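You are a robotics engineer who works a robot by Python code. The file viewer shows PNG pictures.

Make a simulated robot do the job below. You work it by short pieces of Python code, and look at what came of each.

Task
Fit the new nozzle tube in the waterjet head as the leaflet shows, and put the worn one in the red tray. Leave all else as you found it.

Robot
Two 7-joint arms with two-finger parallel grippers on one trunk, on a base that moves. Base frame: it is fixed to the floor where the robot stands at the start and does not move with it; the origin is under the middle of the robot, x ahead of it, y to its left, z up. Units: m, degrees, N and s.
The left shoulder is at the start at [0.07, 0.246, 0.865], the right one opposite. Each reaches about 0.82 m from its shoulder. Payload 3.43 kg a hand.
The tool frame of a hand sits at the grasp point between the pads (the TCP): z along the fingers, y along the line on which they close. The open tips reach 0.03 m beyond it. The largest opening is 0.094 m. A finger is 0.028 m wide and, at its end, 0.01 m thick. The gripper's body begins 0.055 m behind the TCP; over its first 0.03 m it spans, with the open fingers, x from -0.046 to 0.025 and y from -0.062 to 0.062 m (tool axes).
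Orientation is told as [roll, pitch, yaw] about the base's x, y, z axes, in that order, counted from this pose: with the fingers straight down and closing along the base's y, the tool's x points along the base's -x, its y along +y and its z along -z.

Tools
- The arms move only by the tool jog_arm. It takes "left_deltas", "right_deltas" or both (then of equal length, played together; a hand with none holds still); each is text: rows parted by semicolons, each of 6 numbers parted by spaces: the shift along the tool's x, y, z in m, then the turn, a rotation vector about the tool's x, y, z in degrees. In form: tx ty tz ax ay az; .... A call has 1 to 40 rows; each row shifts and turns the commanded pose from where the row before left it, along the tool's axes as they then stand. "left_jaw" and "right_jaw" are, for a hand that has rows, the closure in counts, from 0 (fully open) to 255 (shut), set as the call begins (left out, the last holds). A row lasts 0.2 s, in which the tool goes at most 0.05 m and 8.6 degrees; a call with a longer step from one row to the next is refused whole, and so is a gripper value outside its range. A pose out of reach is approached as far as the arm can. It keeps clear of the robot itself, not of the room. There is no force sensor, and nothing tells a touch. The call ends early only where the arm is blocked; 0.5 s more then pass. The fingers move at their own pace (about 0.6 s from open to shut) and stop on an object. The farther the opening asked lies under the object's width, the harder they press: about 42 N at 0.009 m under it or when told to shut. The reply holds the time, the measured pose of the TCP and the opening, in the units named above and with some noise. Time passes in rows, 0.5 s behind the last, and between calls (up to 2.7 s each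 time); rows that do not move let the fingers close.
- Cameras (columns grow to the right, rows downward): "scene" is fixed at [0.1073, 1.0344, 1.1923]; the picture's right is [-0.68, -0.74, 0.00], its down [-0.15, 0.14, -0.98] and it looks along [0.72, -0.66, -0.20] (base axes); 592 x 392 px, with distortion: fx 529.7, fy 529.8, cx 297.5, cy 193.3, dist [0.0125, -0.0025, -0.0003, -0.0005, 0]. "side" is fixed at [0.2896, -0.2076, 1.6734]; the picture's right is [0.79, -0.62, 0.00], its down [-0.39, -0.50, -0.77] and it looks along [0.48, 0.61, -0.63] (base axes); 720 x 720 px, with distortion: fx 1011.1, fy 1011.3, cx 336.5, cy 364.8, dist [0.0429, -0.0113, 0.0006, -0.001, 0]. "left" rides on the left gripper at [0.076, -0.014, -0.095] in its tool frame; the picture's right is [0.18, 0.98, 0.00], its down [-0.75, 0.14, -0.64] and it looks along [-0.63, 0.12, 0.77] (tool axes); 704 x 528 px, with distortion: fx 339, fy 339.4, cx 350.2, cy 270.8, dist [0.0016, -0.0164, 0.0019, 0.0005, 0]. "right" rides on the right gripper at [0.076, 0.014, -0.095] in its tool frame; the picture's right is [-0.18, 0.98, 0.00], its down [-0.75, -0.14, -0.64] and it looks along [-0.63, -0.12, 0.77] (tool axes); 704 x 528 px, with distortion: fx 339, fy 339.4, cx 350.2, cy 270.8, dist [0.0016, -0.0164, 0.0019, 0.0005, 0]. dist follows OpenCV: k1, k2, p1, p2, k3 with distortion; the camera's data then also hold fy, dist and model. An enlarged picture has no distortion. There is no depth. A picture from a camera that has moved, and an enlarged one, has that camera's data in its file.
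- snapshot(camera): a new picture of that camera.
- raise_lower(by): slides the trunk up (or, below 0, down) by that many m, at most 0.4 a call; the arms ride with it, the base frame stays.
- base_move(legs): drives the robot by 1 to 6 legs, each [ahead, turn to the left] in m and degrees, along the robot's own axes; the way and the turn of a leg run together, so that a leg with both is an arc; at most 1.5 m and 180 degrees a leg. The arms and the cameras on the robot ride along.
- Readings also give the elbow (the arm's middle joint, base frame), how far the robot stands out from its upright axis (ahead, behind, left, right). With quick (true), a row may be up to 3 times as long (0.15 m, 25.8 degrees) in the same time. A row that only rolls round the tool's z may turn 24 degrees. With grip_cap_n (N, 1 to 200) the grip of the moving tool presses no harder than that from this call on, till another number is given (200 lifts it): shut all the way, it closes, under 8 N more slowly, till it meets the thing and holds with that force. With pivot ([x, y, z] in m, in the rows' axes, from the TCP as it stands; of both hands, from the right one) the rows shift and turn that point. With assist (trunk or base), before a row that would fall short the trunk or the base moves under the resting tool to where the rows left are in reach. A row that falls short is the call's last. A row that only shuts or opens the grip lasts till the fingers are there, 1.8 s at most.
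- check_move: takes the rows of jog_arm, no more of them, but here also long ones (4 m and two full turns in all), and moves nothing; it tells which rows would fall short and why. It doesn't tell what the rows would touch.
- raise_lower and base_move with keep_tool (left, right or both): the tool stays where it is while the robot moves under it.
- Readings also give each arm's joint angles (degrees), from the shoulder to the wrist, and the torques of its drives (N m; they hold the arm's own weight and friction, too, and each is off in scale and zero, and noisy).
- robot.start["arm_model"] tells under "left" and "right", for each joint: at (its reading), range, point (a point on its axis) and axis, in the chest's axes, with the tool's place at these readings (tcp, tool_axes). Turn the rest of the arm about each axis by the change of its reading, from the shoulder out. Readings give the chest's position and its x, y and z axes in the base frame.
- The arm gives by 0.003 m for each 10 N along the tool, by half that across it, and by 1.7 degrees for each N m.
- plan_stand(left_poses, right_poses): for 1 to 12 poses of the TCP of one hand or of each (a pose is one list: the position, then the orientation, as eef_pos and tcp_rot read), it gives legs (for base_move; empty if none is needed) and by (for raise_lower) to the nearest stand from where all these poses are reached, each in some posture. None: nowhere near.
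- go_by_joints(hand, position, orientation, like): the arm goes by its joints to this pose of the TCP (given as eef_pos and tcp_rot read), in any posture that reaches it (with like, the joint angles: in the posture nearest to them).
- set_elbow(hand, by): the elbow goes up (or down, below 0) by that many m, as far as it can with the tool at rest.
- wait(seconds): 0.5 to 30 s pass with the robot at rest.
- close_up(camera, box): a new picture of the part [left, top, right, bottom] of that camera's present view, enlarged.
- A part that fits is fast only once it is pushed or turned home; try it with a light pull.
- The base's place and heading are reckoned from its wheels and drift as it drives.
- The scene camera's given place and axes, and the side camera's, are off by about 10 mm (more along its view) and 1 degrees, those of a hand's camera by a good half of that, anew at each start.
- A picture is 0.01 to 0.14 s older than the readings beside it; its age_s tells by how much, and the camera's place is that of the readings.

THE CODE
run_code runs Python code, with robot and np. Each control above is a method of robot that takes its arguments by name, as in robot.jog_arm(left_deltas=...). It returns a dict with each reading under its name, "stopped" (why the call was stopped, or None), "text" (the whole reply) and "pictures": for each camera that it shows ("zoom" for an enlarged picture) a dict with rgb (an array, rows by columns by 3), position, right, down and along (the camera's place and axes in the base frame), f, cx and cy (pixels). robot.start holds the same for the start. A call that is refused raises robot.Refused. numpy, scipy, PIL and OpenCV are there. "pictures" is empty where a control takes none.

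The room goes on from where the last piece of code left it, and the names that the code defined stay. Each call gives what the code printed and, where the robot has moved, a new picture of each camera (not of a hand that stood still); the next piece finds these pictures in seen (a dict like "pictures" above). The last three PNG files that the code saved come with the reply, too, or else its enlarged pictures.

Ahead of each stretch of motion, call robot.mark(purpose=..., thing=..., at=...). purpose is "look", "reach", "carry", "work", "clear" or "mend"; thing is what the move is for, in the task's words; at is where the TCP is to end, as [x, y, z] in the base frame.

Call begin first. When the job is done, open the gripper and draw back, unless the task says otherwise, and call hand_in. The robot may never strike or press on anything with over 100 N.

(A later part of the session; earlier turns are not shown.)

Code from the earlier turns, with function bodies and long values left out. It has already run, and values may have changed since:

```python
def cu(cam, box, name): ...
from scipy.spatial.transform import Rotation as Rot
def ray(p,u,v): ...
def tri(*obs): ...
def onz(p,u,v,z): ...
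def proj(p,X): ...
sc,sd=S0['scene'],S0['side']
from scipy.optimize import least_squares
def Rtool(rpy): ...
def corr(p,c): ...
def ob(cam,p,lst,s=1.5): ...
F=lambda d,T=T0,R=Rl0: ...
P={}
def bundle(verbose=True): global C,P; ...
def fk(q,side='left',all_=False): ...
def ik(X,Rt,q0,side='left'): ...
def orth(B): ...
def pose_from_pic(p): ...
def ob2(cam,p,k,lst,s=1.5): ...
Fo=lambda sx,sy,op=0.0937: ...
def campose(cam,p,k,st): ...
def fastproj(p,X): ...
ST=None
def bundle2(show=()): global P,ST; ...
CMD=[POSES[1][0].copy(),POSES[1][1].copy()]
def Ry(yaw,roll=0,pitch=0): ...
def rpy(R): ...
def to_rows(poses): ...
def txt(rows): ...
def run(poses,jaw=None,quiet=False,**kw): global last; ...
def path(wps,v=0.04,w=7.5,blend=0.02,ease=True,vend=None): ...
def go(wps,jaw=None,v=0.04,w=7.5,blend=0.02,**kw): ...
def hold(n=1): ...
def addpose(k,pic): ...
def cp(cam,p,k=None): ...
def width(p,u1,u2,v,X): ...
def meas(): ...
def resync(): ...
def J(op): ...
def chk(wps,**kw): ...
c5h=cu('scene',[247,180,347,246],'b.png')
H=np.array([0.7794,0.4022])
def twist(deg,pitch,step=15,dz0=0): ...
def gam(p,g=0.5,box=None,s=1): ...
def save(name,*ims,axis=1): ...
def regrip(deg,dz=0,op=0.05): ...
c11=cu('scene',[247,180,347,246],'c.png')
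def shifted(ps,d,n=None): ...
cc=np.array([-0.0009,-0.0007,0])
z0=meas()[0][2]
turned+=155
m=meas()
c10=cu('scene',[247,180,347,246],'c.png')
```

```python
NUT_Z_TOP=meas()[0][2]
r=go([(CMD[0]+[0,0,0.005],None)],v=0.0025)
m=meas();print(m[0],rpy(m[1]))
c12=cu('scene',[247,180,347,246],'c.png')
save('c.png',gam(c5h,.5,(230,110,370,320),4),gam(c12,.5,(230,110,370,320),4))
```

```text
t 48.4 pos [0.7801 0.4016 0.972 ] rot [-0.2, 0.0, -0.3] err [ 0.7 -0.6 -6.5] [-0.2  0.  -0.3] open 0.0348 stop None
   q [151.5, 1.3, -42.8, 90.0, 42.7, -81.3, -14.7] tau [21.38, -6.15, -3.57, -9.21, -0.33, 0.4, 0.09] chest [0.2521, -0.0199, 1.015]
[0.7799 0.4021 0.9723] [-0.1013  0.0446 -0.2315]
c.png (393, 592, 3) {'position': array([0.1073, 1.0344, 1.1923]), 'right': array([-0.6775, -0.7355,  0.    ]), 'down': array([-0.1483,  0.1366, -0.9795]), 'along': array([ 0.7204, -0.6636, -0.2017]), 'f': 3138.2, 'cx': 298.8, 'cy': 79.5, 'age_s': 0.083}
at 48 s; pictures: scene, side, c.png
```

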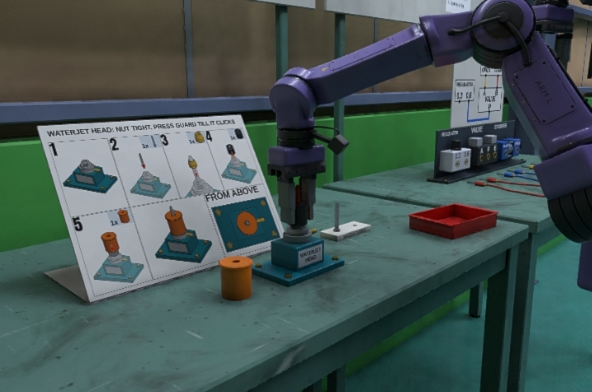

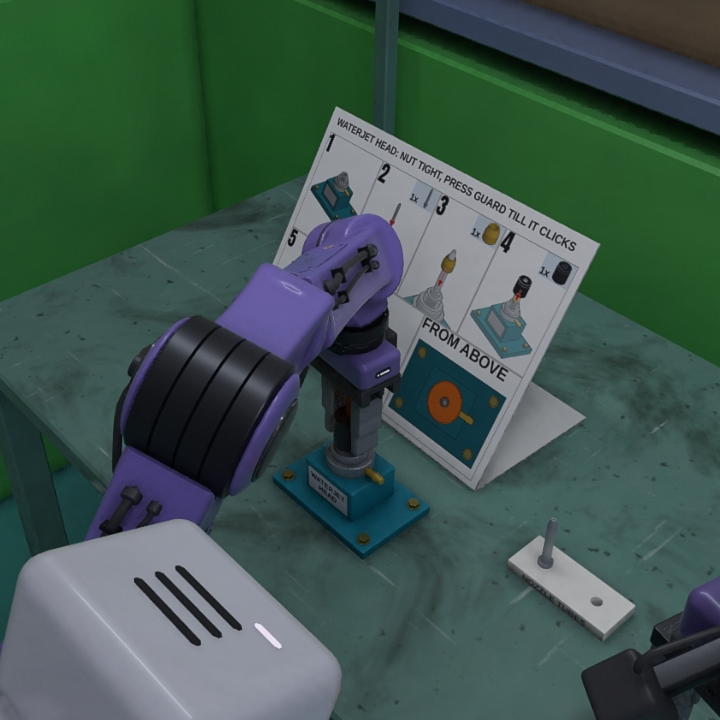

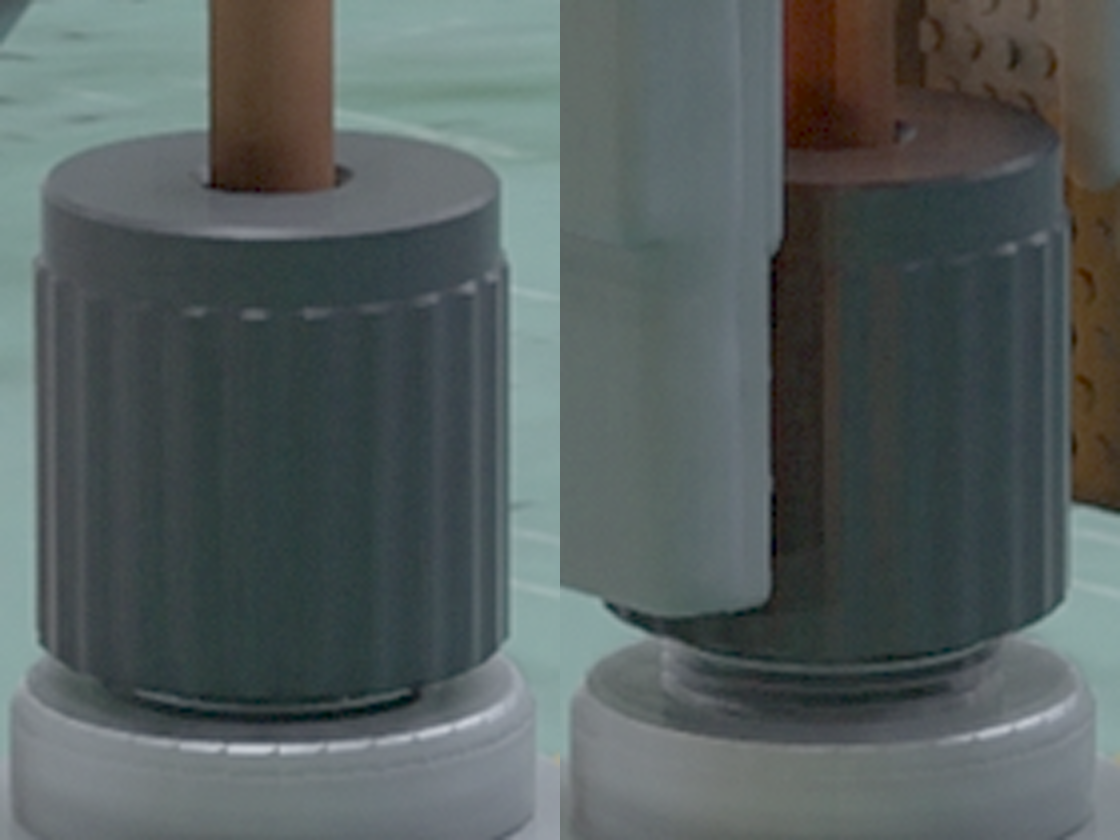

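```python
r=run(shifted(twist(175,0.0015),[0,0,-0.002],2));turned+=175
m=meas();print(turned,m[0],rpy(m[1]))
c11=cu('scene',[247,180,347,246],'c.png')
save('c.png',gam(c5h,.5,(230,110,370,320),4),gam(c11,.5,(230,110,370,320),4))
```

```text
t 51.7 pos [0.7785 0.4023 0.9725] rot [0.1, -0.2, 175.0] err [-0.9  0.1 -4.8] [-0.1  0.2  0. ] open 0.0345 stop None
   q [136.5, -10.4, -60.8, 89.9, 70.3, -92.5, 150.2] tau [22.36, -4.19, -6.77, -7.84, 0.6, 1.44, 0.12] chest [0.2517, -0.0201, 1.0152]
990 [0.7793 0.4023 0.9726] [  0.1285  -0.1993 175.0155]
c.png (393, 592, 3) {'position': array([0.1073, 1.0344, 1.1923]), 'right': array([-0.6775, -0.7355,  0.    ]), 'down': array([-0.1483,  0.1366, -0.9795]), 'along': array([ 0.7204, -0.6636, -0.2017]), 'f': 3138.2, 'cx': 298.8, 'cy': 79.5, 'age_s': 0.08}
at 52 s; pictures: scene, left, side, c.png
```

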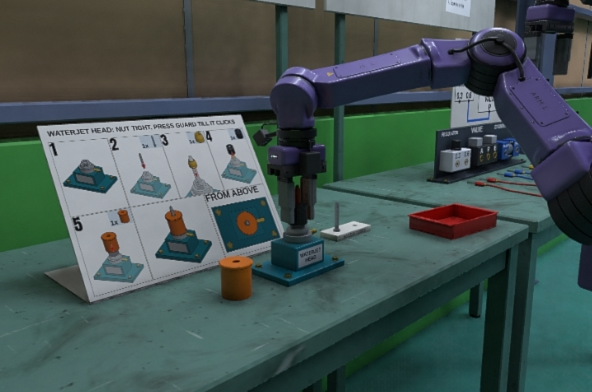

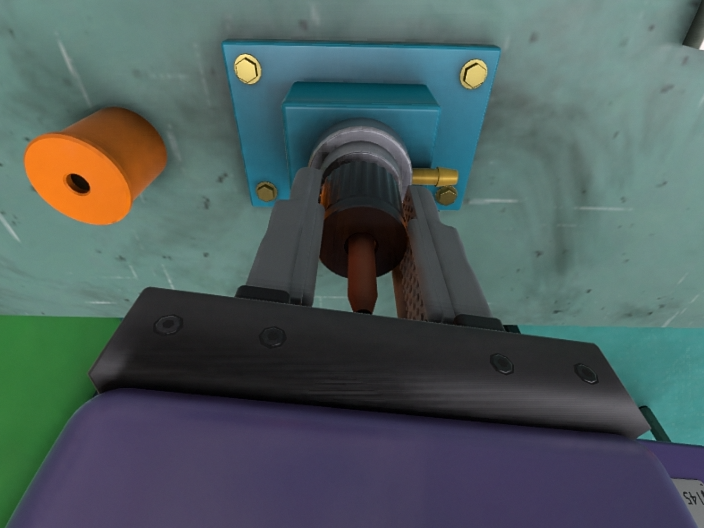

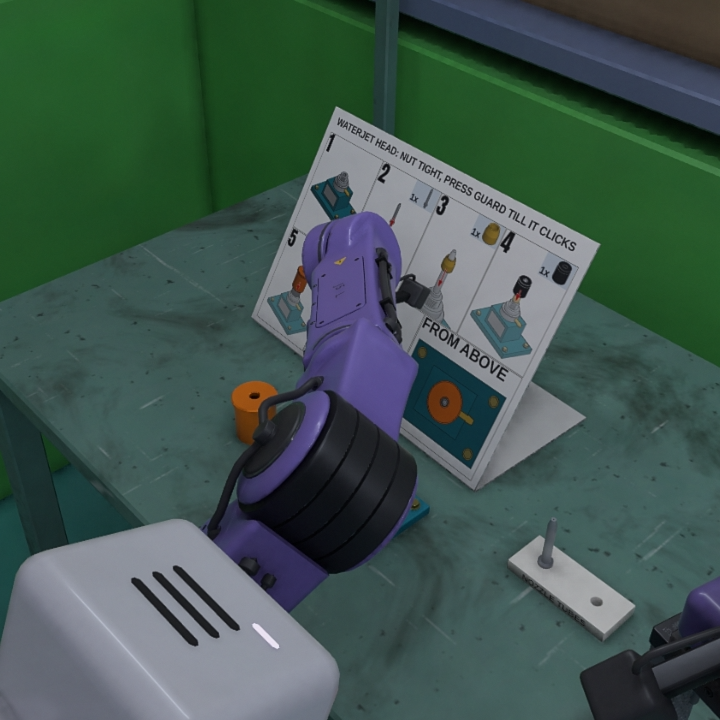

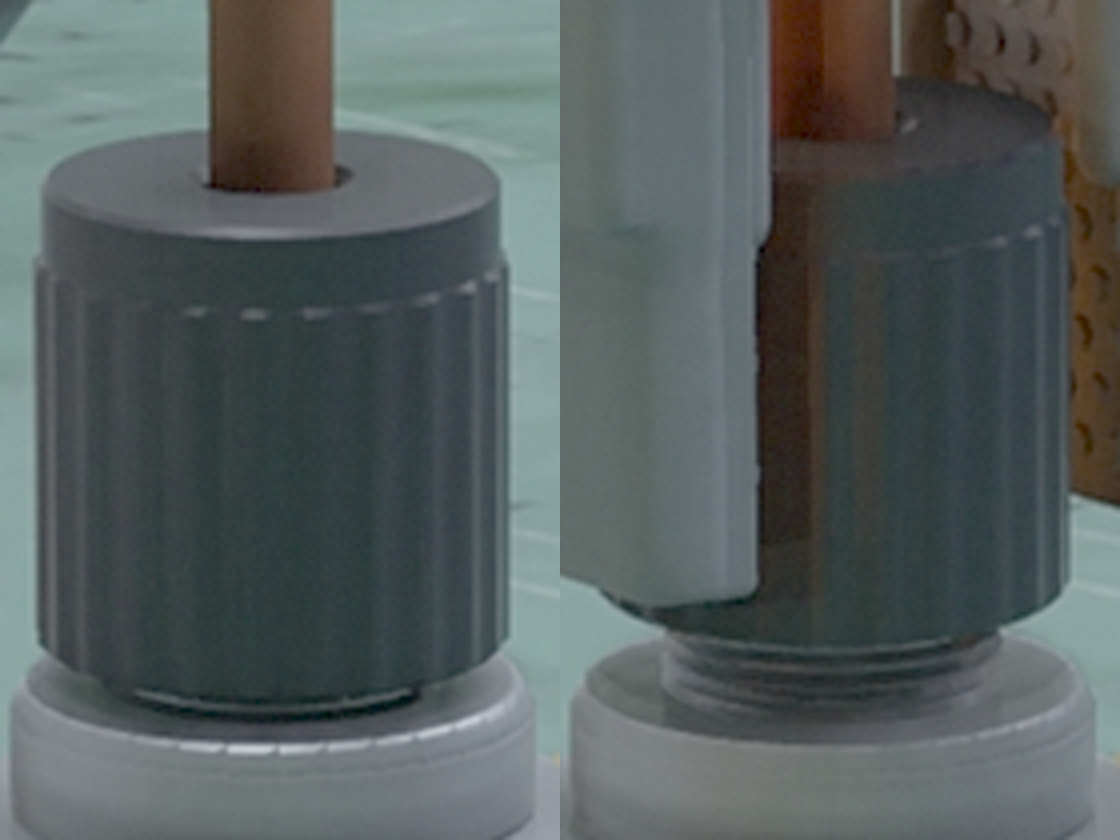

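```python
def nutpic():
    c=cu('scene',[247,180,347,246],'c.png')
    save('c.png',gam(c5h,.5,(230,90,370,320),4),gam(c,.5,(230,90,370,320),4));return c
def stroke(dzback):
    global turned
    run(hold(1)+shifted(twist(-330,0,step=22,dz0=dzback),cc),jaw=J(0.05),quiet=True)
    run(hold(1),jaw=255,quiet=True)
    z0=meas()[0][2]
    run(shifted(twist(155,0.0015,dz0=0.004),-cc,3));turned+=155
    z1=meas()[0][2];print('rise',z1-z0,turned)
    if z1-z0>0.0025: return True
    run(twist(175,0.0015));turned+=175
    z2=meas()[0][2];print('rise',z2-z0,turned)
    return z2-z0>0.0032
print(stroke(-0.0045));c13=nutpic()
```

```text
t 55.9 pos [0.7783 0.4021 0.9727] rot [-0.2, -0.1, -155.6] err [-0.2  0.6 -0.1] [ 0.1  0.2 -0.6] open 0.0505 stop None
t 56.6 pos [0.7782 0.4025 0.9727] rot [-0.4, -0.1, -155.4] err [-0.3  1.  -0.1] [ 0.3  0.3 -0.4] open 0.0346 stop None
t 59.5 pos [0.78   0.4013 0.9735] rot [-0.1, 0.0, -0.3] err [ 0.6 -0.9 -3.9] [-0.1  0.  -0.3] open 0.0344 stop None
   q [151.0, 0.5, -43.7, 89.9, 44.3, -82.0, -15.3] tau [17.41, -5.14, -2.83, -6.54, -0.27, -0.57, 0.01] chest [0.2508, -0.02, 1.0149]
rise 0.0002925817270298392 1145
t 62.5 pos [0.7786 0.4021 0.9742] rot [0.0, -0.1, 175.0] err [-0.8 -0.1 -3.9] [ 0.   0.1 -0. ] open 0.0344 stop None
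   q [136.7, -10.7, -61.1, 90.0, 70.5, -92.6, 150.2] tau [20.98, -4.12, -5.97, -7.9, 0.78, 0.75, 0.04] chest [0.2504, -0.02, 1.0145]
rise 0.00046430589785262377 1320
False
c.png (393, 592, 3) {'position': array([0.1073, 1.0344, 1.1923]), 'right': array([-0.6775, -0.7355,  0.    ]), 'down': array([-0.1483,  0.1366, -0.9795]), 'along': array([ 0.7204, -0.6636, -0.2017]), 'f': 3138.2, 'cx': 298.8, 'cy': 79.5, 'age_s': 0.11}
at 63 s; pictures: scene, side, c.png
```

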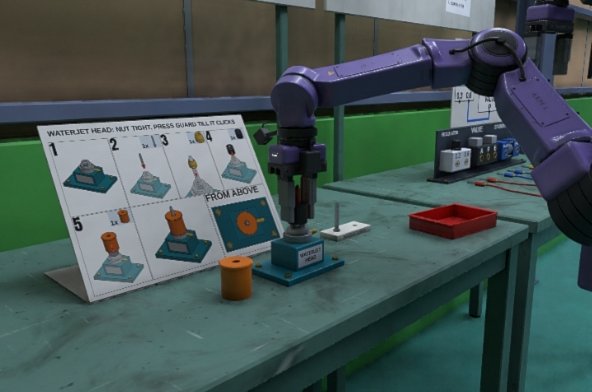

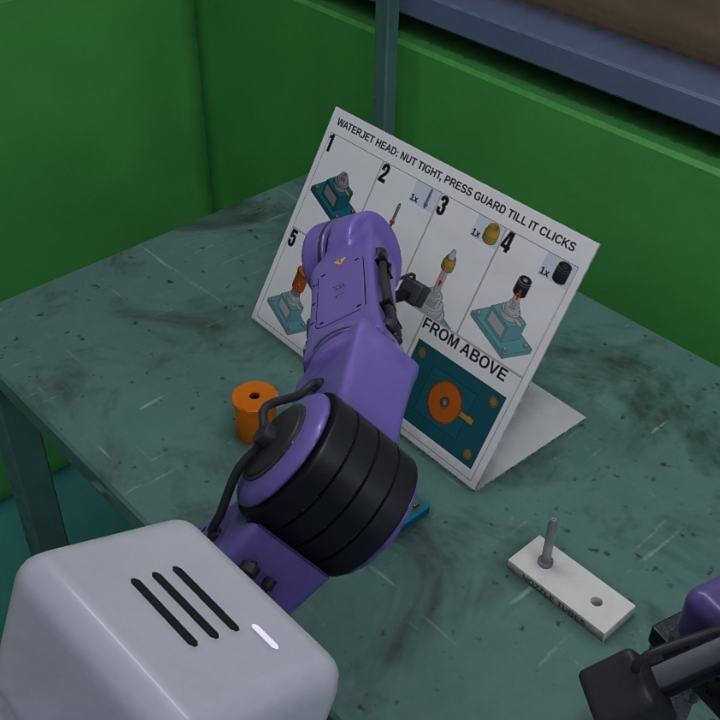

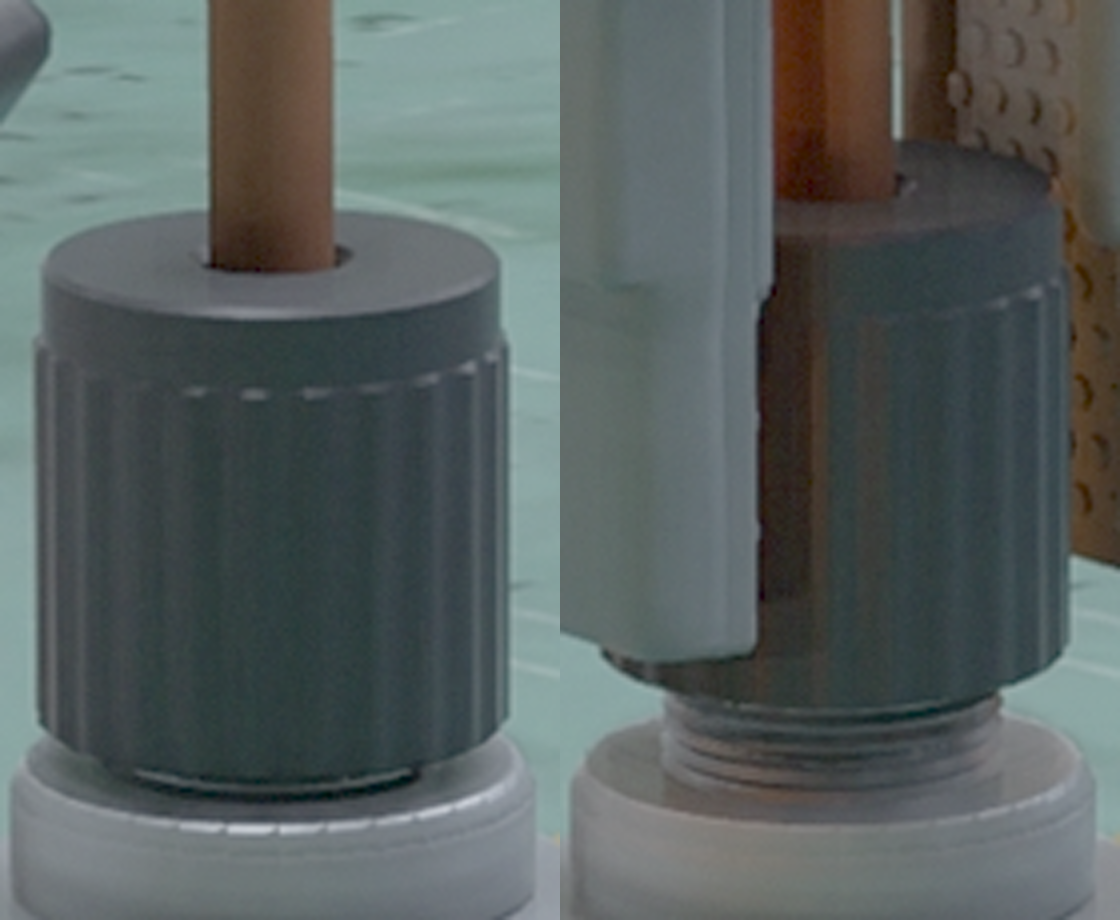

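```python
print(stroke(-0.004));c14=nutpic()
```

```text
t 66.7 pos [0.7778 0.3995 0.9728] rot [-0.2, 0.0, -155.5] err [-0.7 -2.  -1.3] [ 0.2  0.1 -0.5] open 0.0503 stop None
t 67.4 pos [0.7776 0.3997 0.9727] rot [-0.3, 0.0, -155.4] err [-0.9 -1.8 -1.4] [ 0.3  0.1 -0.4] open 0.0343 stop None
t 70.3 pos [0.7796 0.4018 0.9777] rot [0.2, 0.0, -0.3] err [ 0.2 -0.4 -1.1] [ 0.2 -0.  -0.3] open 0.0343 stop None
   q [151.0, 0.2, -44.0, 89.6, 44.4, -82.4, -15.1] tau [16.47, -4.63, -2.15, -6.09, 0.04, 0.14, 0.04] chest [0.25, -0.0215, 1.0153]
rise 0.004533006275676987 1475
True
c.png (393, 592, 3) {'position': array([0.1073, 1.0344, 1.1923]), 'right': array([-0.6775, -0.7355,  0.    ]), 'down': array([-0.1483,  0.1366, -0.9795]), 'along': array([ 0.7204, -0.6636, -0.2017]), 'f': 3138.2, 'cx': 298.8, 'cy': 79.5, 'age_s': 0.094}
at 70 s; pictures: scene, left, side, c.png
```

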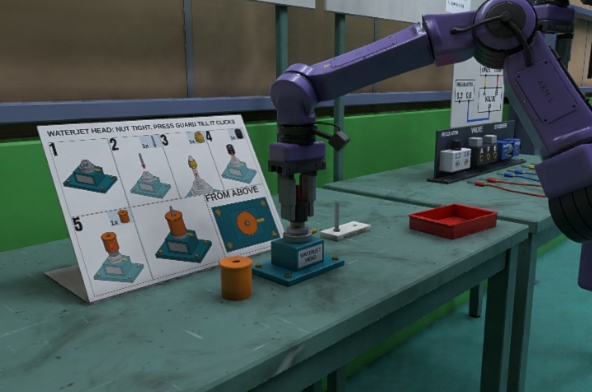

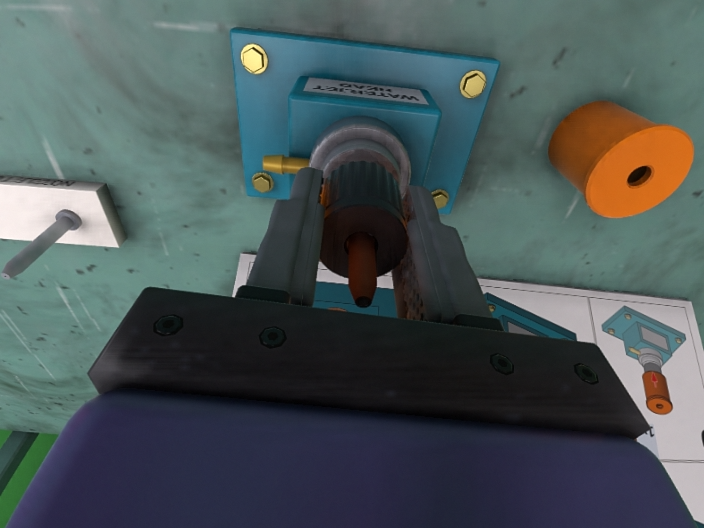

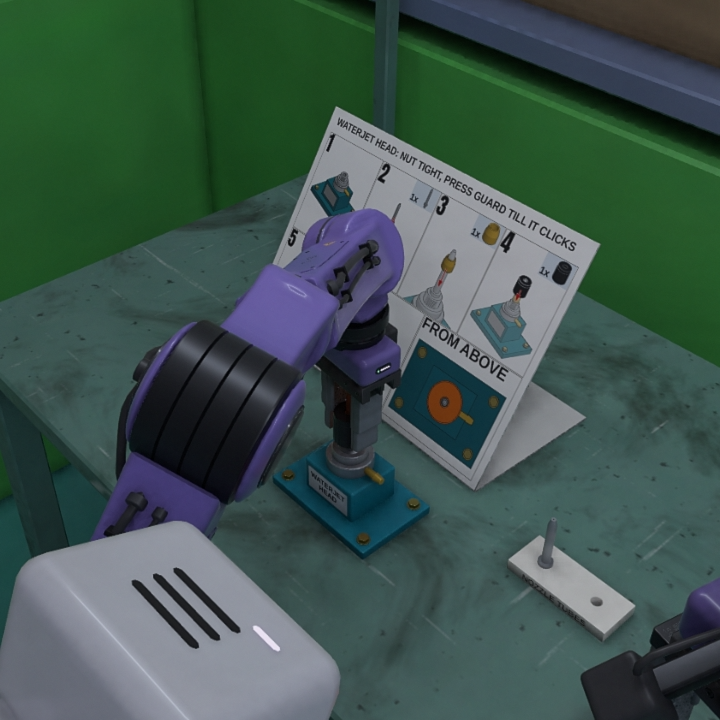

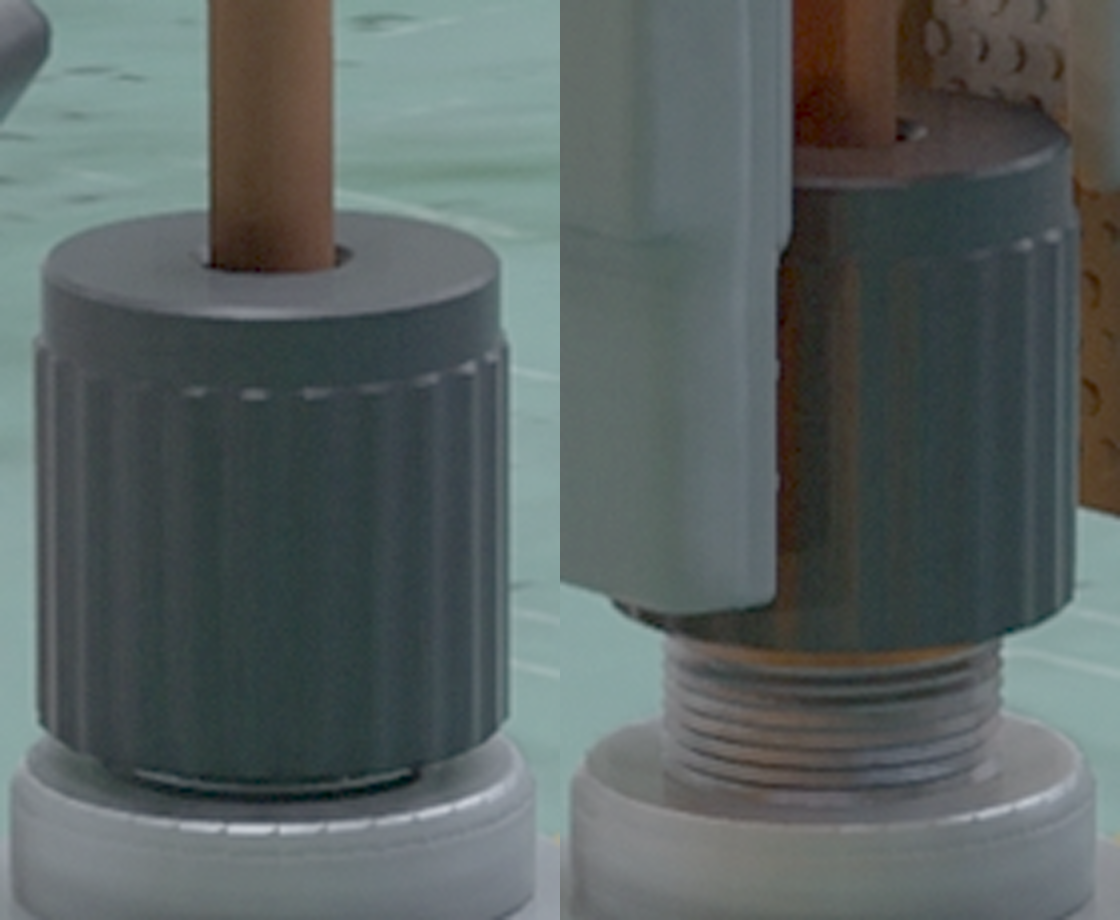

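```python
ln_grip=cu('left',[290,180,430,285],'a.png');NUTG=meas()
NP=np.array([0.69,0.52])
robot.mark(purpose='carry',thing='nut',at=[NP[0],NP[1],0.887])
r=go([([CMD[0][0],CMD[0][1]+0.0003,1.062],None)],v=0.015)
print(meas()[0])
c15=cu('scene',[222,140,372,240],'a.png')
c15b=cu('scene',[247,180,347,246],'b.png')
s15=cu('side',[290,380,410,500],'c.png')
```

```text
a.png (525, 704, 3) {'position': array([0.704 , 0.3881, 1.0737]), 'right': array([-0.1805,  0.9836,  0.0039]), 'down': array([0.7542, 0.1358, 0.6424]), 'along': array([ 0.6313,  0.1189, -0.7663]), 'f': 1693.8, 'cx': 303.0, 'cy': 453.7, 'age_s': 0.032}
t 72.4 pos [0.781  0.3988 1.0615] rot [0.4, -0.1, -0.4] err [ 1.6 -3.7 -0.5] [ 0.4 -0.1 -0.4] open 0.0343 stop None
   q [155.3, 0.5, -44.6, 79.5, 46.9, -98.9, -5.2] tau [15.91, -3.92, -1.76, -6.48, 0.05, 0.04, 0.04] chest [0.2502, -0.0199, 1.0138]
[0.7811 0.3991 1.0621]
a.png (393, 592, 3) {'position': array([0.1073, 1.0344, 1.1923]), 'right': array([-0.6775, -0.7355,  0.    ]), 'down': array([-0.1483,  0.1366, -0.9795]), 'along': array([ 0.7204, -0.6636, -0.2017]), 'f': 2080.8, 'cx': 297.7, 'cy': 209.1, 'age_s': 0.07}
b.png (393, 592, 3) {'position': array([0.1073, 1.0344, 1.1923]), 'right': array([-0.6775, -0.7355,  0.    ]), 'down': array([-0.1483,  0.1366, -0.9795]), 'along': array([ 0.7204, -0.6636, -0.2017]), 'f': 3138.2, 'cx': 298.8, 'cy': 79.5, 'age_s': 0.07}
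c.png (720, 720, 3) {'position': array([ 0.2896, -0.2076,  1.6734]), 'right': array([ 0.7882, -0.6155,  0.    ]), 'down': array([-0.3906, -0.5001, -0.7729]), 'along': array([ 0.4757,  0.6091, -0.6346]), 'f': 6069.4, 'cx': 278.9, 'cy': -91.1, 'age_s': 0.108}
at 72 s; pictures: scene, left, side, a.png, b.png, c.png
```

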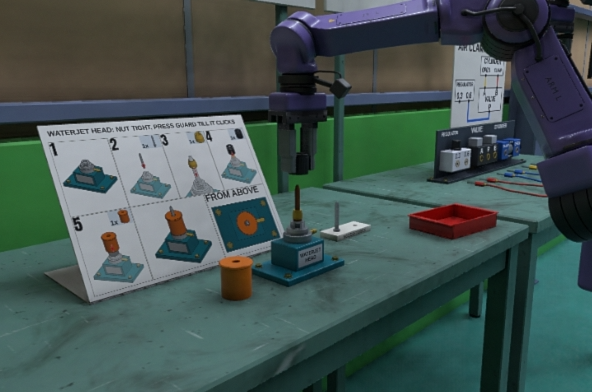

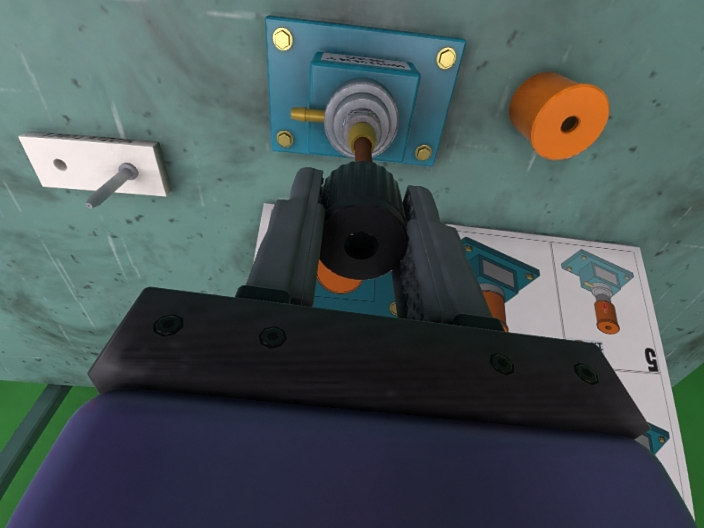

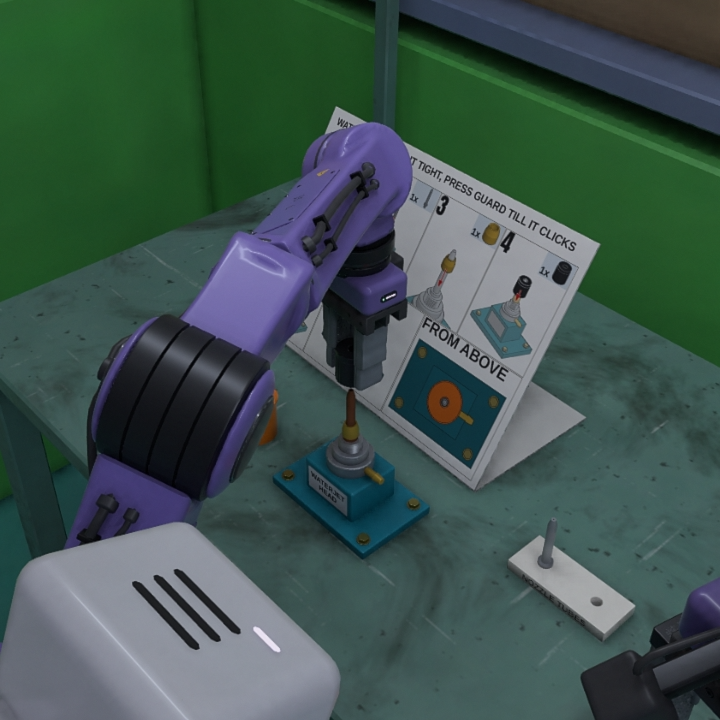

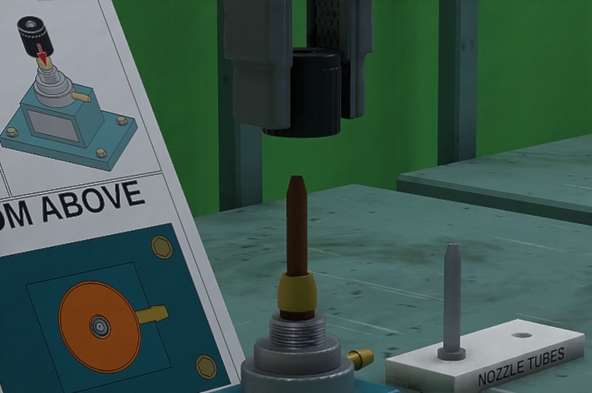

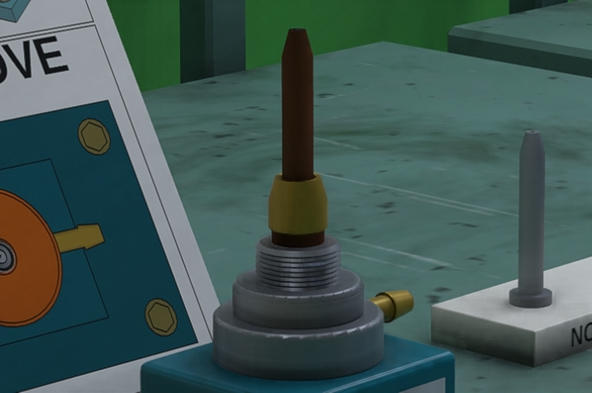

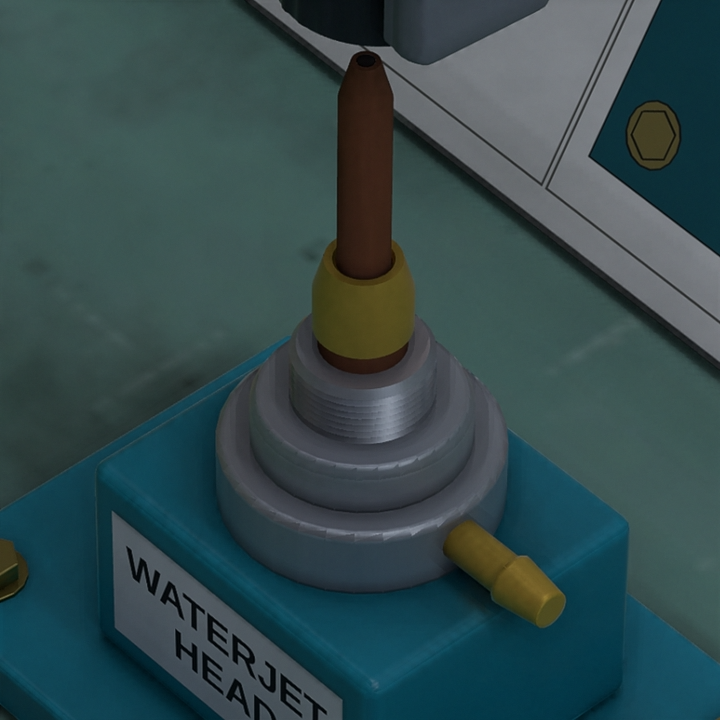

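```python
def zfrom(q,xy,rad,v,front=1):
    d=np.array(xy)-q['position'][:2];d/=np.linalg.norm(d);p=np.array(xy)-front*rad*d
    zs=np.linspace(0.8,1.15,3501);vs=np.array([fastproj(q,np.r_[p,z])[1] for z in zs[::50]])
    return float(np.interp(v,vs[::-1],zs[::50][::-1]))
q=cp('scene',c15);print('nut bottom',zfrom(q,[0.781,0.399],0.0175,137))
q=cp('scene',c15b);print('collet top',zfrom(q,H,0.007,182),'bottom',zfrom(q,H,0.008,235),'collar bottom',zfrom(q,H,0.008,248),'dia',width(q,268,328,0,P['nut']),'collar',width(q,271,325,0,P['nut']),'stub',width(q,256,341,0,P['nut']))
ps=path([([NP[0]+.015,NP[1]-0.02,1.02],None),([NP[0],NP[1],0.96],None),([NP[0],NP[1],0.891],None)],v=0.03,blend=0.025)
c=robot.check_move(left_deltas=txt(to_rows(ps)));print(c['text']);print(np.array([p for p,_ in ps]))
```

```text
nut bottom 1.0270257747479732
collet top 0.9619358050105468 bottom 0.9458906606547801 collar bottom 0.9418772234178714 dia 0.017990029363743627 collar 0.016191026427369262 stub 0.025485874931970135
every row is in reach
[[0.7736 0.41   1.0588]
 [0.7613 0.4262 1.0518]
 [0.7449 0.4478 1.0425]
 [0.7284 0.4693 1.0332]
 [0.7125 0.4901 1.0229]
 [0.7014 0.5048 1.0043]
 [0.6946 0.5138 0.9783]
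 [0.6906 0.5192 0.951 ]
 [0.69   0.52   0.9225]
 [0.69   0.52   0.901 ]
 [0.69   0.52   0.891 ]]
at 72 s; pictures: scene, side
```

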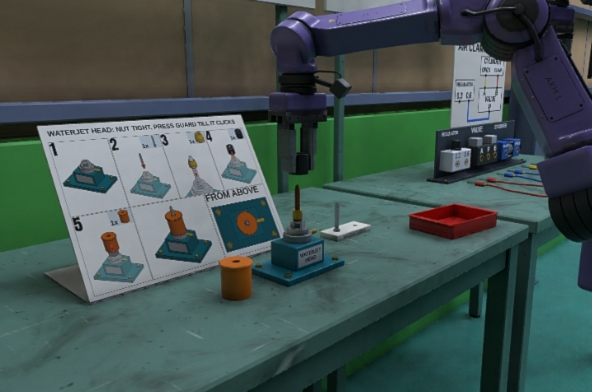

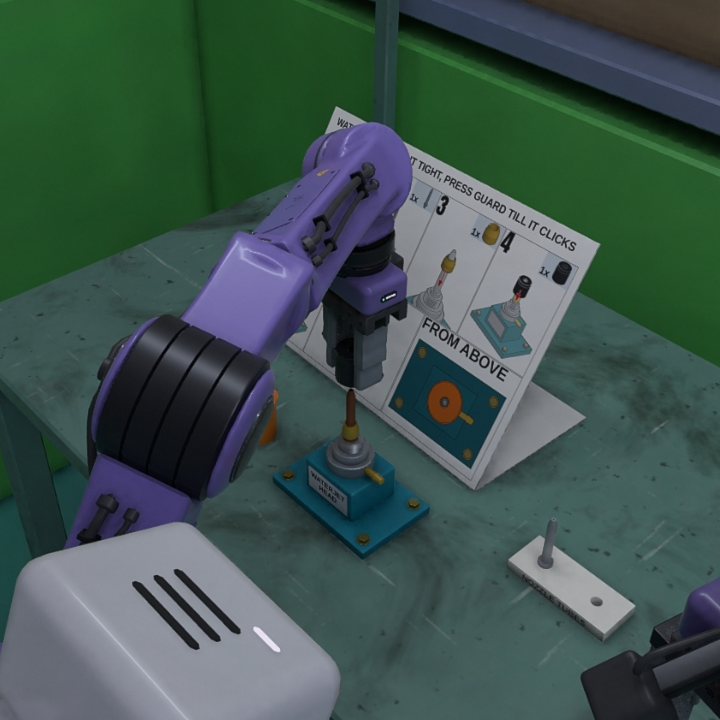

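```python
r=run(ps)
m=meas();print(m[0],rpy(m[1]))
u,v=proj(cp('scene',sc),[NP[0],NP[1],0.88])
c16=cu('scene',[int(u-50),int(v-33),int(u+50),int(v+33)],'a.png')
```

```text
t 75.0 pos [0.6913 0.5207 0.8904] rot [0.3, -0.1, -0.4] err [ 1.3  0.7 -0.6] [ 0.3 -0.1 -0.4] open 0.0343 stop None
   q [152.2, 15.2, -53.8, 97.3, 34.3, -64.7, -37.4] tau [12.48, -6.78, -1.51, -5.3, -0.03, 0.18, -0.08] chest [0.2502, -0.0196, 1.014]
[0.6918 0.5213 0.8904] [ 0.2872  0.0222 -0.3599]
a.png (393, 592, 3) {'position': array([0.1073, 1.0344, 1.1923]), 'right': array([-0.6775, -0.7355,  0.    ]), 'down': array([-0.1483,  0.1366, -0.9795]), 'along': array([ 0.7204, -0.6636, -0.2017]), 'f': 3138.2, 'cx': 405.5, 'cy': -334.9, 'age_s': 0.064}
at 75 s; pictures: scene, left, side, a.png
```

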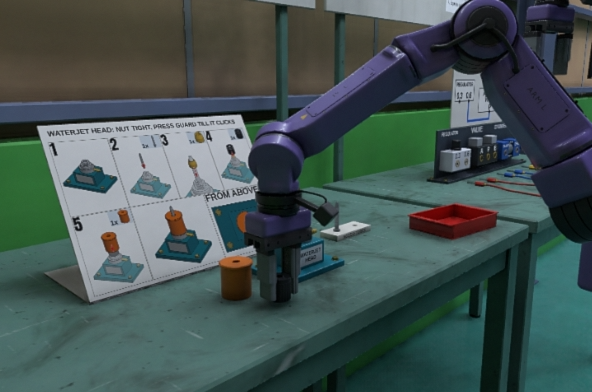

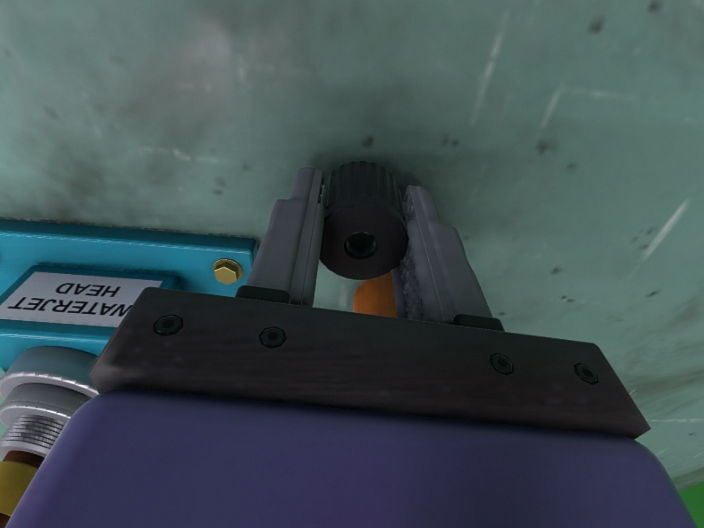

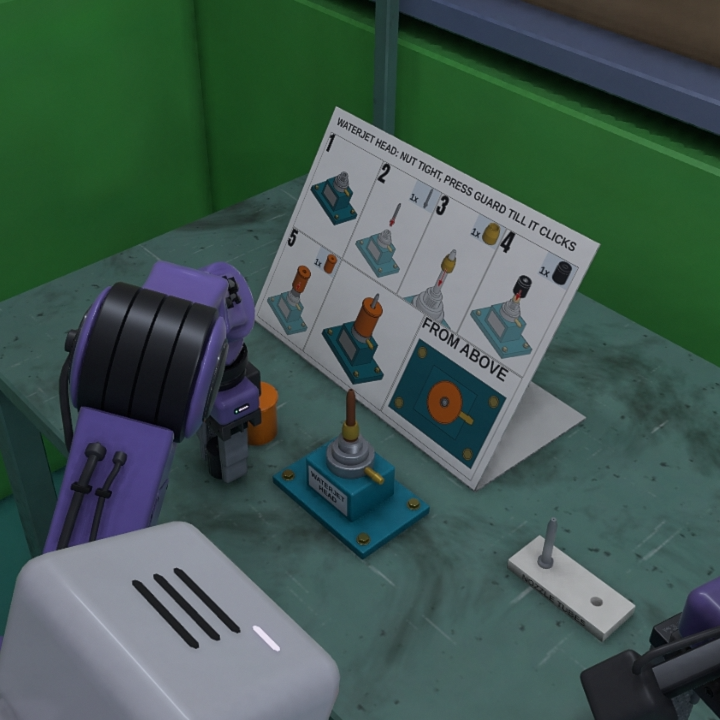

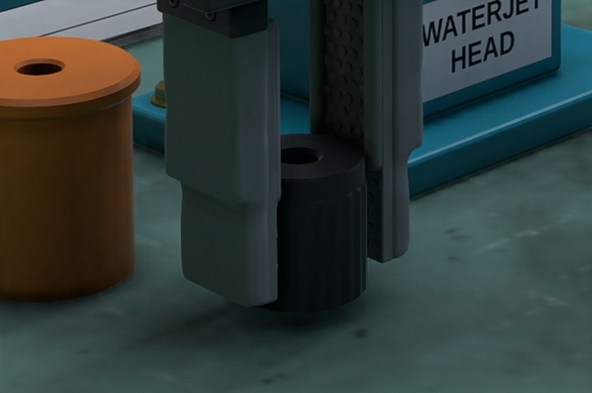

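```python
r=run([(CMD[0]-[0,0,0.003],CMD[1]),(CMD[0]-[0,0,0.0042],CMD[1])])
robot.mark(purpose='clear',thing='nut',at=[NP[0],NP[1],0.96])
r=run(hold(1),jaw=J(0.05))
NPOSE=meas();NCMD=CMD[0].copy();print(NPOSE[0],rpy(NPOSE[1]))
ln1=cu('left',[290,180,430,285],'a.png')
robot.mark(purpose='reach',thing='collet',at=[H[0],H[1],0.9775])
Rc=Ry(0.3,-0.25,0.05)
ps=path([([NP[0],NP[1],0.97],None),([0.72,0.48,1.052],Rc),([H[0]-.0005,H[1],1.052],None),([H[0]-.0005,H[1],0.979],None)],v=0.03,blend=0.02)
print(np.array([p for p,_ in ps]))
r=run(ps)
m=meas();print(m[0],rpy(m[1]))
l17=cu('left',[270,130,450,265],'a.png')
s17=cu('side',[285,350,425,490],'b.png')
c17=cu('scene',[240,160,360,240],'c.png')
```

```text
t 75.8 pos [0.691  0.5207 0.8874] rot [0.4, -0.1, -0.4] err [1.  0.7 0.6] [ 0.4 -0.1 -0.4] open 0.0343 stop None
   q [152.0, 15.4, -53.7, 97.6, 34.2, -64.0, -37.7] tau [12.43, -6.94, -1.46, -5.46, -0.03, 0.19, -0.03] chest [0.2501, -0.0199, 1.0139]
t 76.4 pos [0.6912 0.5207 0.8872] rot [0.4, -0.2, -0.4] err [1.2 0.7 0.4] [ 0.4 -0.2 -0.4] open 0.0507 stop None
   q [151.9, 15.5, -53.6, 97.5, 34.2, -63.9, -37.7] tau [11.64, -6.48, -1.26, -5.5, 0.06, 0.12, 0.02] chest [0.25, -0.02, 1.014]
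[0.6914 0.5208 0.8871] [ 0.3232 -0.0784 -0.3834]
a.png (525, 704, 3) {'position': array([0.6155, 0.5069, 0.9819]), 'right': array([-0.1765,  0.9843,  0.0034]), 'down': array([0.7548, 0.1331, 0.6423]), 'along': array([ 0.6318,  0.1159, -0.7664]), 'f': 1693.8, 'cx': 303.0, 'cy': 453.7, 'age_s': 0.041}
[[0.69   0.52   0.8968]
 [0.69   0.52   0.9183]
 [0.69   0.52   0.947 ]
 [0.6926 0.5166 0.9745]
 [0.7007 0.5057 0.9993]
 [0.7097 0.4937 1.0238]
 [0.7195 0.4806 1.0457]
 [0.7347 0.4606 1.052 ]
 [0.752  0.4377 1.052 ]
 [0.7692 0.415  1.0518]
 [0.7785 0.4027 1.0386]
 [0.7789 0.4022 1.0105]
 [0.7789 0.4022 0.989 ]
 [0.7789 0.4022 0.979 ]]
t 79.7 pos [0.7791 0.4024 0.9768] rot [0.1, 0.2, 0.1] err [ 0.2  0.2 -2.2] [ 0.3  0.2 -0.2] open 0.0507 stop None
   q [150.3, 0.2, -44.4, 89.2, 45.2, -83.0, -15.0] tau [15.22, -3.77, -2.06, -5.53, -0.03, 0.17, -0.05] chest [0.2493, -0.0181, 1.0151]
[0.7792 0.4028 0.9773] [0.0634 0.238  0.0972]
a.png (525, 704, 3) {'position': array([0.7037, 0.3891, 1.0731]), 'right': array([-0.1844,  0.9828,  0.0003]), 'down': array([0.7563, 0.1416, 0.6387]), 'along': array([ 0.6277,  0.1181, -0.7694]), 'f': 1315.4, 'cx': 314.1, 'cy': 547.3, 'age_s': 0.039}
b.png (720, 720, 3) {'position': array([ 0.2896, -0.2076,  1.6734]), 'right': array([ 0.7882, -0.6155,  0.    ]), 'down': array([-0.3906, -0.5001, -0.7729]), 'along': array([ 0.4757,  0.6091, -0.6346]), 'f': 5199.2, 'cx': 264.8, 'cy': 76.3, 'age_s': 0.106}
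c.png (393, 592, 3) {'position': array([0.1073, 1.0344, 1.1923]), 'right': array([-0.6775, -0.7355,  0.    ]), 'down': array([-0.1483,  0.1366, -0.9795]), 'along': array([ 0.7204, -0.6636, -0.2017]), 'f': 2600.4, 'cx': 283.6, 'cy': 163.3, 'age_s': 0.068}
at 80 s; pictures: scene, left, side, a.png, b.png, c.png
```

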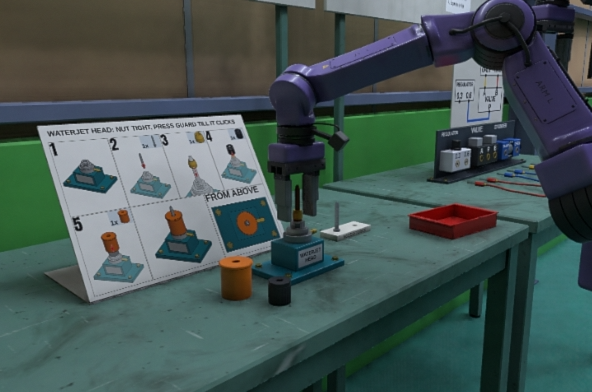

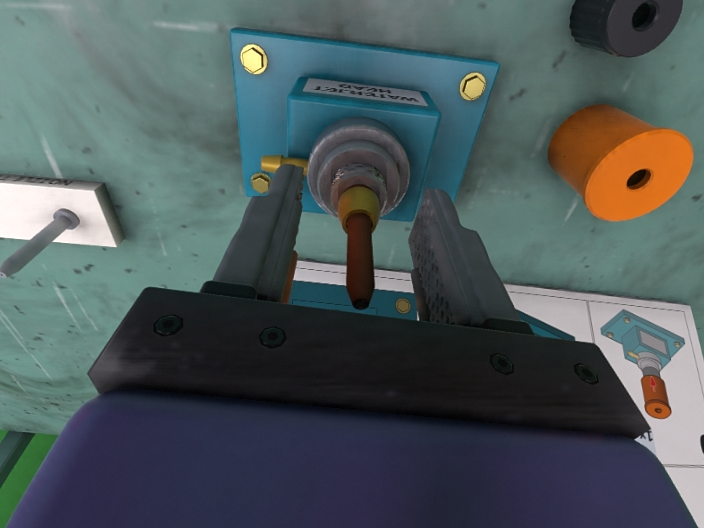

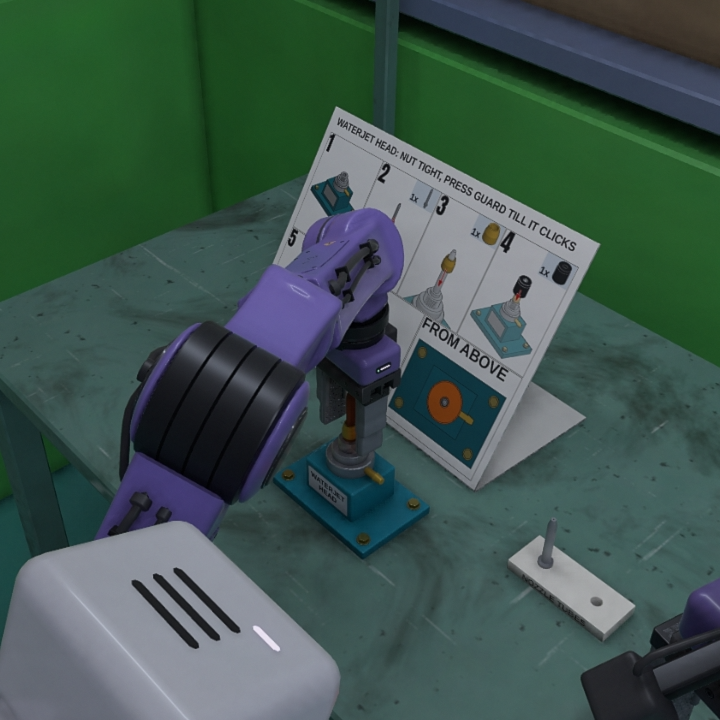

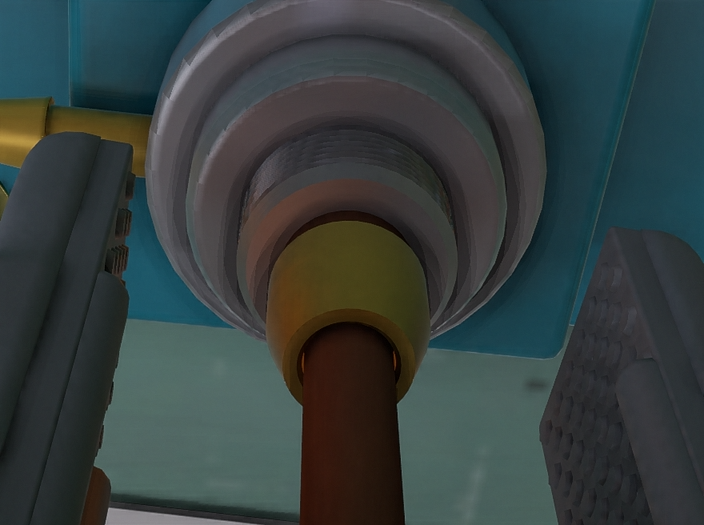

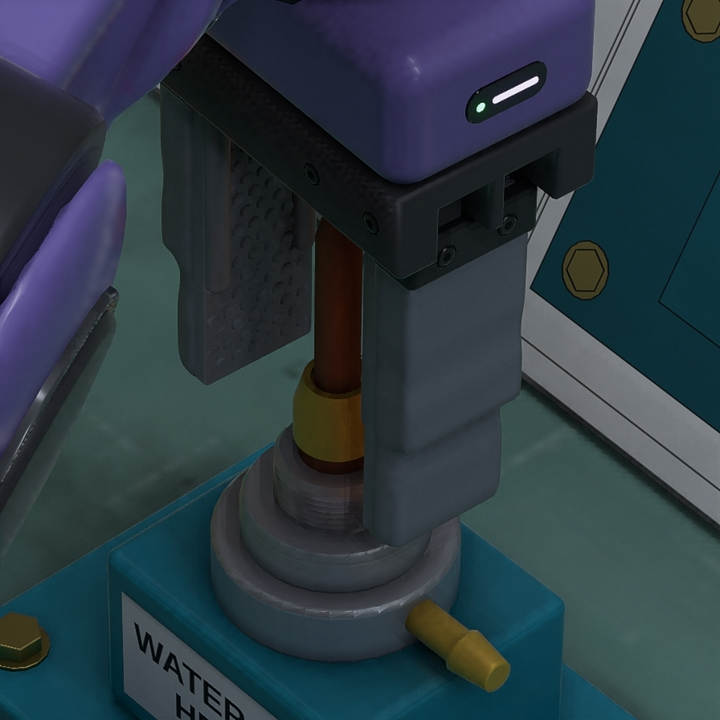

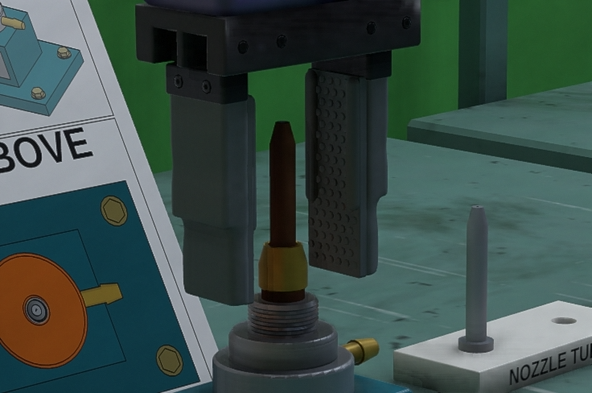

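```python
def fit(obs,prior=None):
    T0_,R0_=prior or meas()
    def f(x):
        T=T0_+x[:3];R=Rot.from_rotvec(np.radians(x[3:])).as_matrix()@R0_;r=[x[:3]/0.0006,x[3:]/0.1]
        for cam,p,lst,s in obs:
            q=campose(cam,p,(T,R),ST)
            for n,u,v in lst:
                X=T+R@P[n] if n[0]=='T' else P[n]
                r.append((fastproj(q,X)-[u,v])/s)
        return np.concatenate(r)
    s=least_squares(f,np.zeros(6),x_scale=[.001]*3+[.1]*3)
    T=T0_+s.x[:3];R=Rot.from_rotvec(np.radians(s.x[3:])).as_matrix()@R0_
    print('fit',T,rpy(R),'res',np.round(s.fun,1));return T,R
T,R=fit([('side',s17,[('Tw1',371,222),('Tw2',312,173)],1.5),('scene',c17,[('Tw4',242,47),('Tw3',281,42),('Tw2',371,28),('Tw1',407,22)],1.5),('left',seen['left'],[('b2',254,60.5),('b1',473,86.5),('tip',361,304)],0.8)])
print(R.T@(np.r_[H,0.95]-T))
```

```text
fit [0.7797 0.4027 0.9776] [0.0004 0.2792 0.0767] res [ 0.9 -0.3  0.5 -0.6  0.4 -0.2 -0.5  0.7 -0.3  0.8  0.4 -0.4  0.  -0.7 -0.1 -0.2 -0.5  0.2 -1.7 -0.5  1.1  1.2  0.1 -1.1]
[ 0.0001 -0.0005  0.0276]
at 80 s; pictures: none, as the robot has not moved
```

```python
r=run([(CMD[0]+[0,-0.0003,0],CMD[1])]+[(CMD[0]+[0,-0.0003,0],CMD[1])]*5,jaw=255,grip_cap_n=22)
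lc0=cu('left',[290,150,430,255],'a.png');CG=meas()
robot.mark(purpose='carry',thing='collet',at=[0.78,0.265,0.883])
r=go([(CMD[0]+[0,0.0004,0.03],None)],v=0.008)
m=meas();print(m[0],rpy(m[1]))
lc1=cu('left',[290,150,430,255],'a.png')
s18=cu('side',[290,370,410,490],'b.png')
c18=cu('scene',[247,174,347,240],'c.png')
```

```text
t 82.4 pos [0.7793 0.4023 0.977 ] rot [0.1, 0.3, 0.1] err [ 0.4  0.4 -2. ] [ 0.3  0.3 -0.2] open 0.0169 stop None
   q [150.4, 0.3, -44.4, 89.1, 45.2, -83.2, -14.9] tau [15.71, -4.29, -2.16, -5.77, 0.02, 0.1, 0.01] chest [0.2495, -0.0181, 1.0151]
a.png (525, 704, 3) {'position': array([0.704 , 0.3891, 1.0734]), 'right': array([-0.1843,  0.9828, -0.0001]), 'down': array([0.757 , 0.1419, 0.6378]), 'along': array([ 0.6269,  0.1175, -0.7701]), 'f': 1692.4, 'cx': 303.0, 'cy': 603.7, 'age_s': 0.034}
t 83.9 pos [0.7785 0.4007 1.0078] rot [0.1, 0.3, 0.1] err [-0.4 -1.6 -1.2] [ 0.3  0.3 -0.2] open 0.0169 stop None
   q [152.5, 0.2, -44.6, 86.3, 45.4, -88.5, -11.4] tau [15.9, -3.76, -1.95, -6.09, 0.01, -0.04, 0.05] chest [0.2495, -0.0181, 1.0151]
[0.7788 0.4015 1.0083] [0.0796 0.3247 0.1278]
a.png (525, 704, 3) {'position': array([0.7038, 0.388 , 1.1042]), 'right': array([-0.1855,  0.9827,  0.0012]), 'down': array([0.757 , 0.1421, 0.6379]), 'along': array([ 0.6266,  0.1191, -0.7702]), 'f': 1692.4, 'cx': 303.0, 'cy': 603.7, 'age_s': 0.024}
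b.png (720, 720, 3) {'position': array([ 0.2896, -0.2076,  1.6734]), 'right': array([ 0.7882, -0.6155,  0.    ]), 'down': array([-0.3906, -0.5001, -0.7729]), 'along': array([ 0.4757,  0.6091, -0.6346]), 'f': 6069.4, 'cx': 278.9, 'cy': -31.1, 'age_s': 0.057}
c.png (393, 592, 3) {'position': array([0.1073, 1.0344, 1.1923]), 'right': array([-0.6775, -0.7355,  0.    ]), 'down': array([-0.1483,  0.1366, -0.9795]), 'along': array([ 0.7204, -0.6636, -0.2017]), 'f': 3138.2, 'cx': 298.8, 'cy': 115.1, 'age_s': 0.086}
at 84 s; pictures: scene, left, side, a.png, b.png, c.png
```

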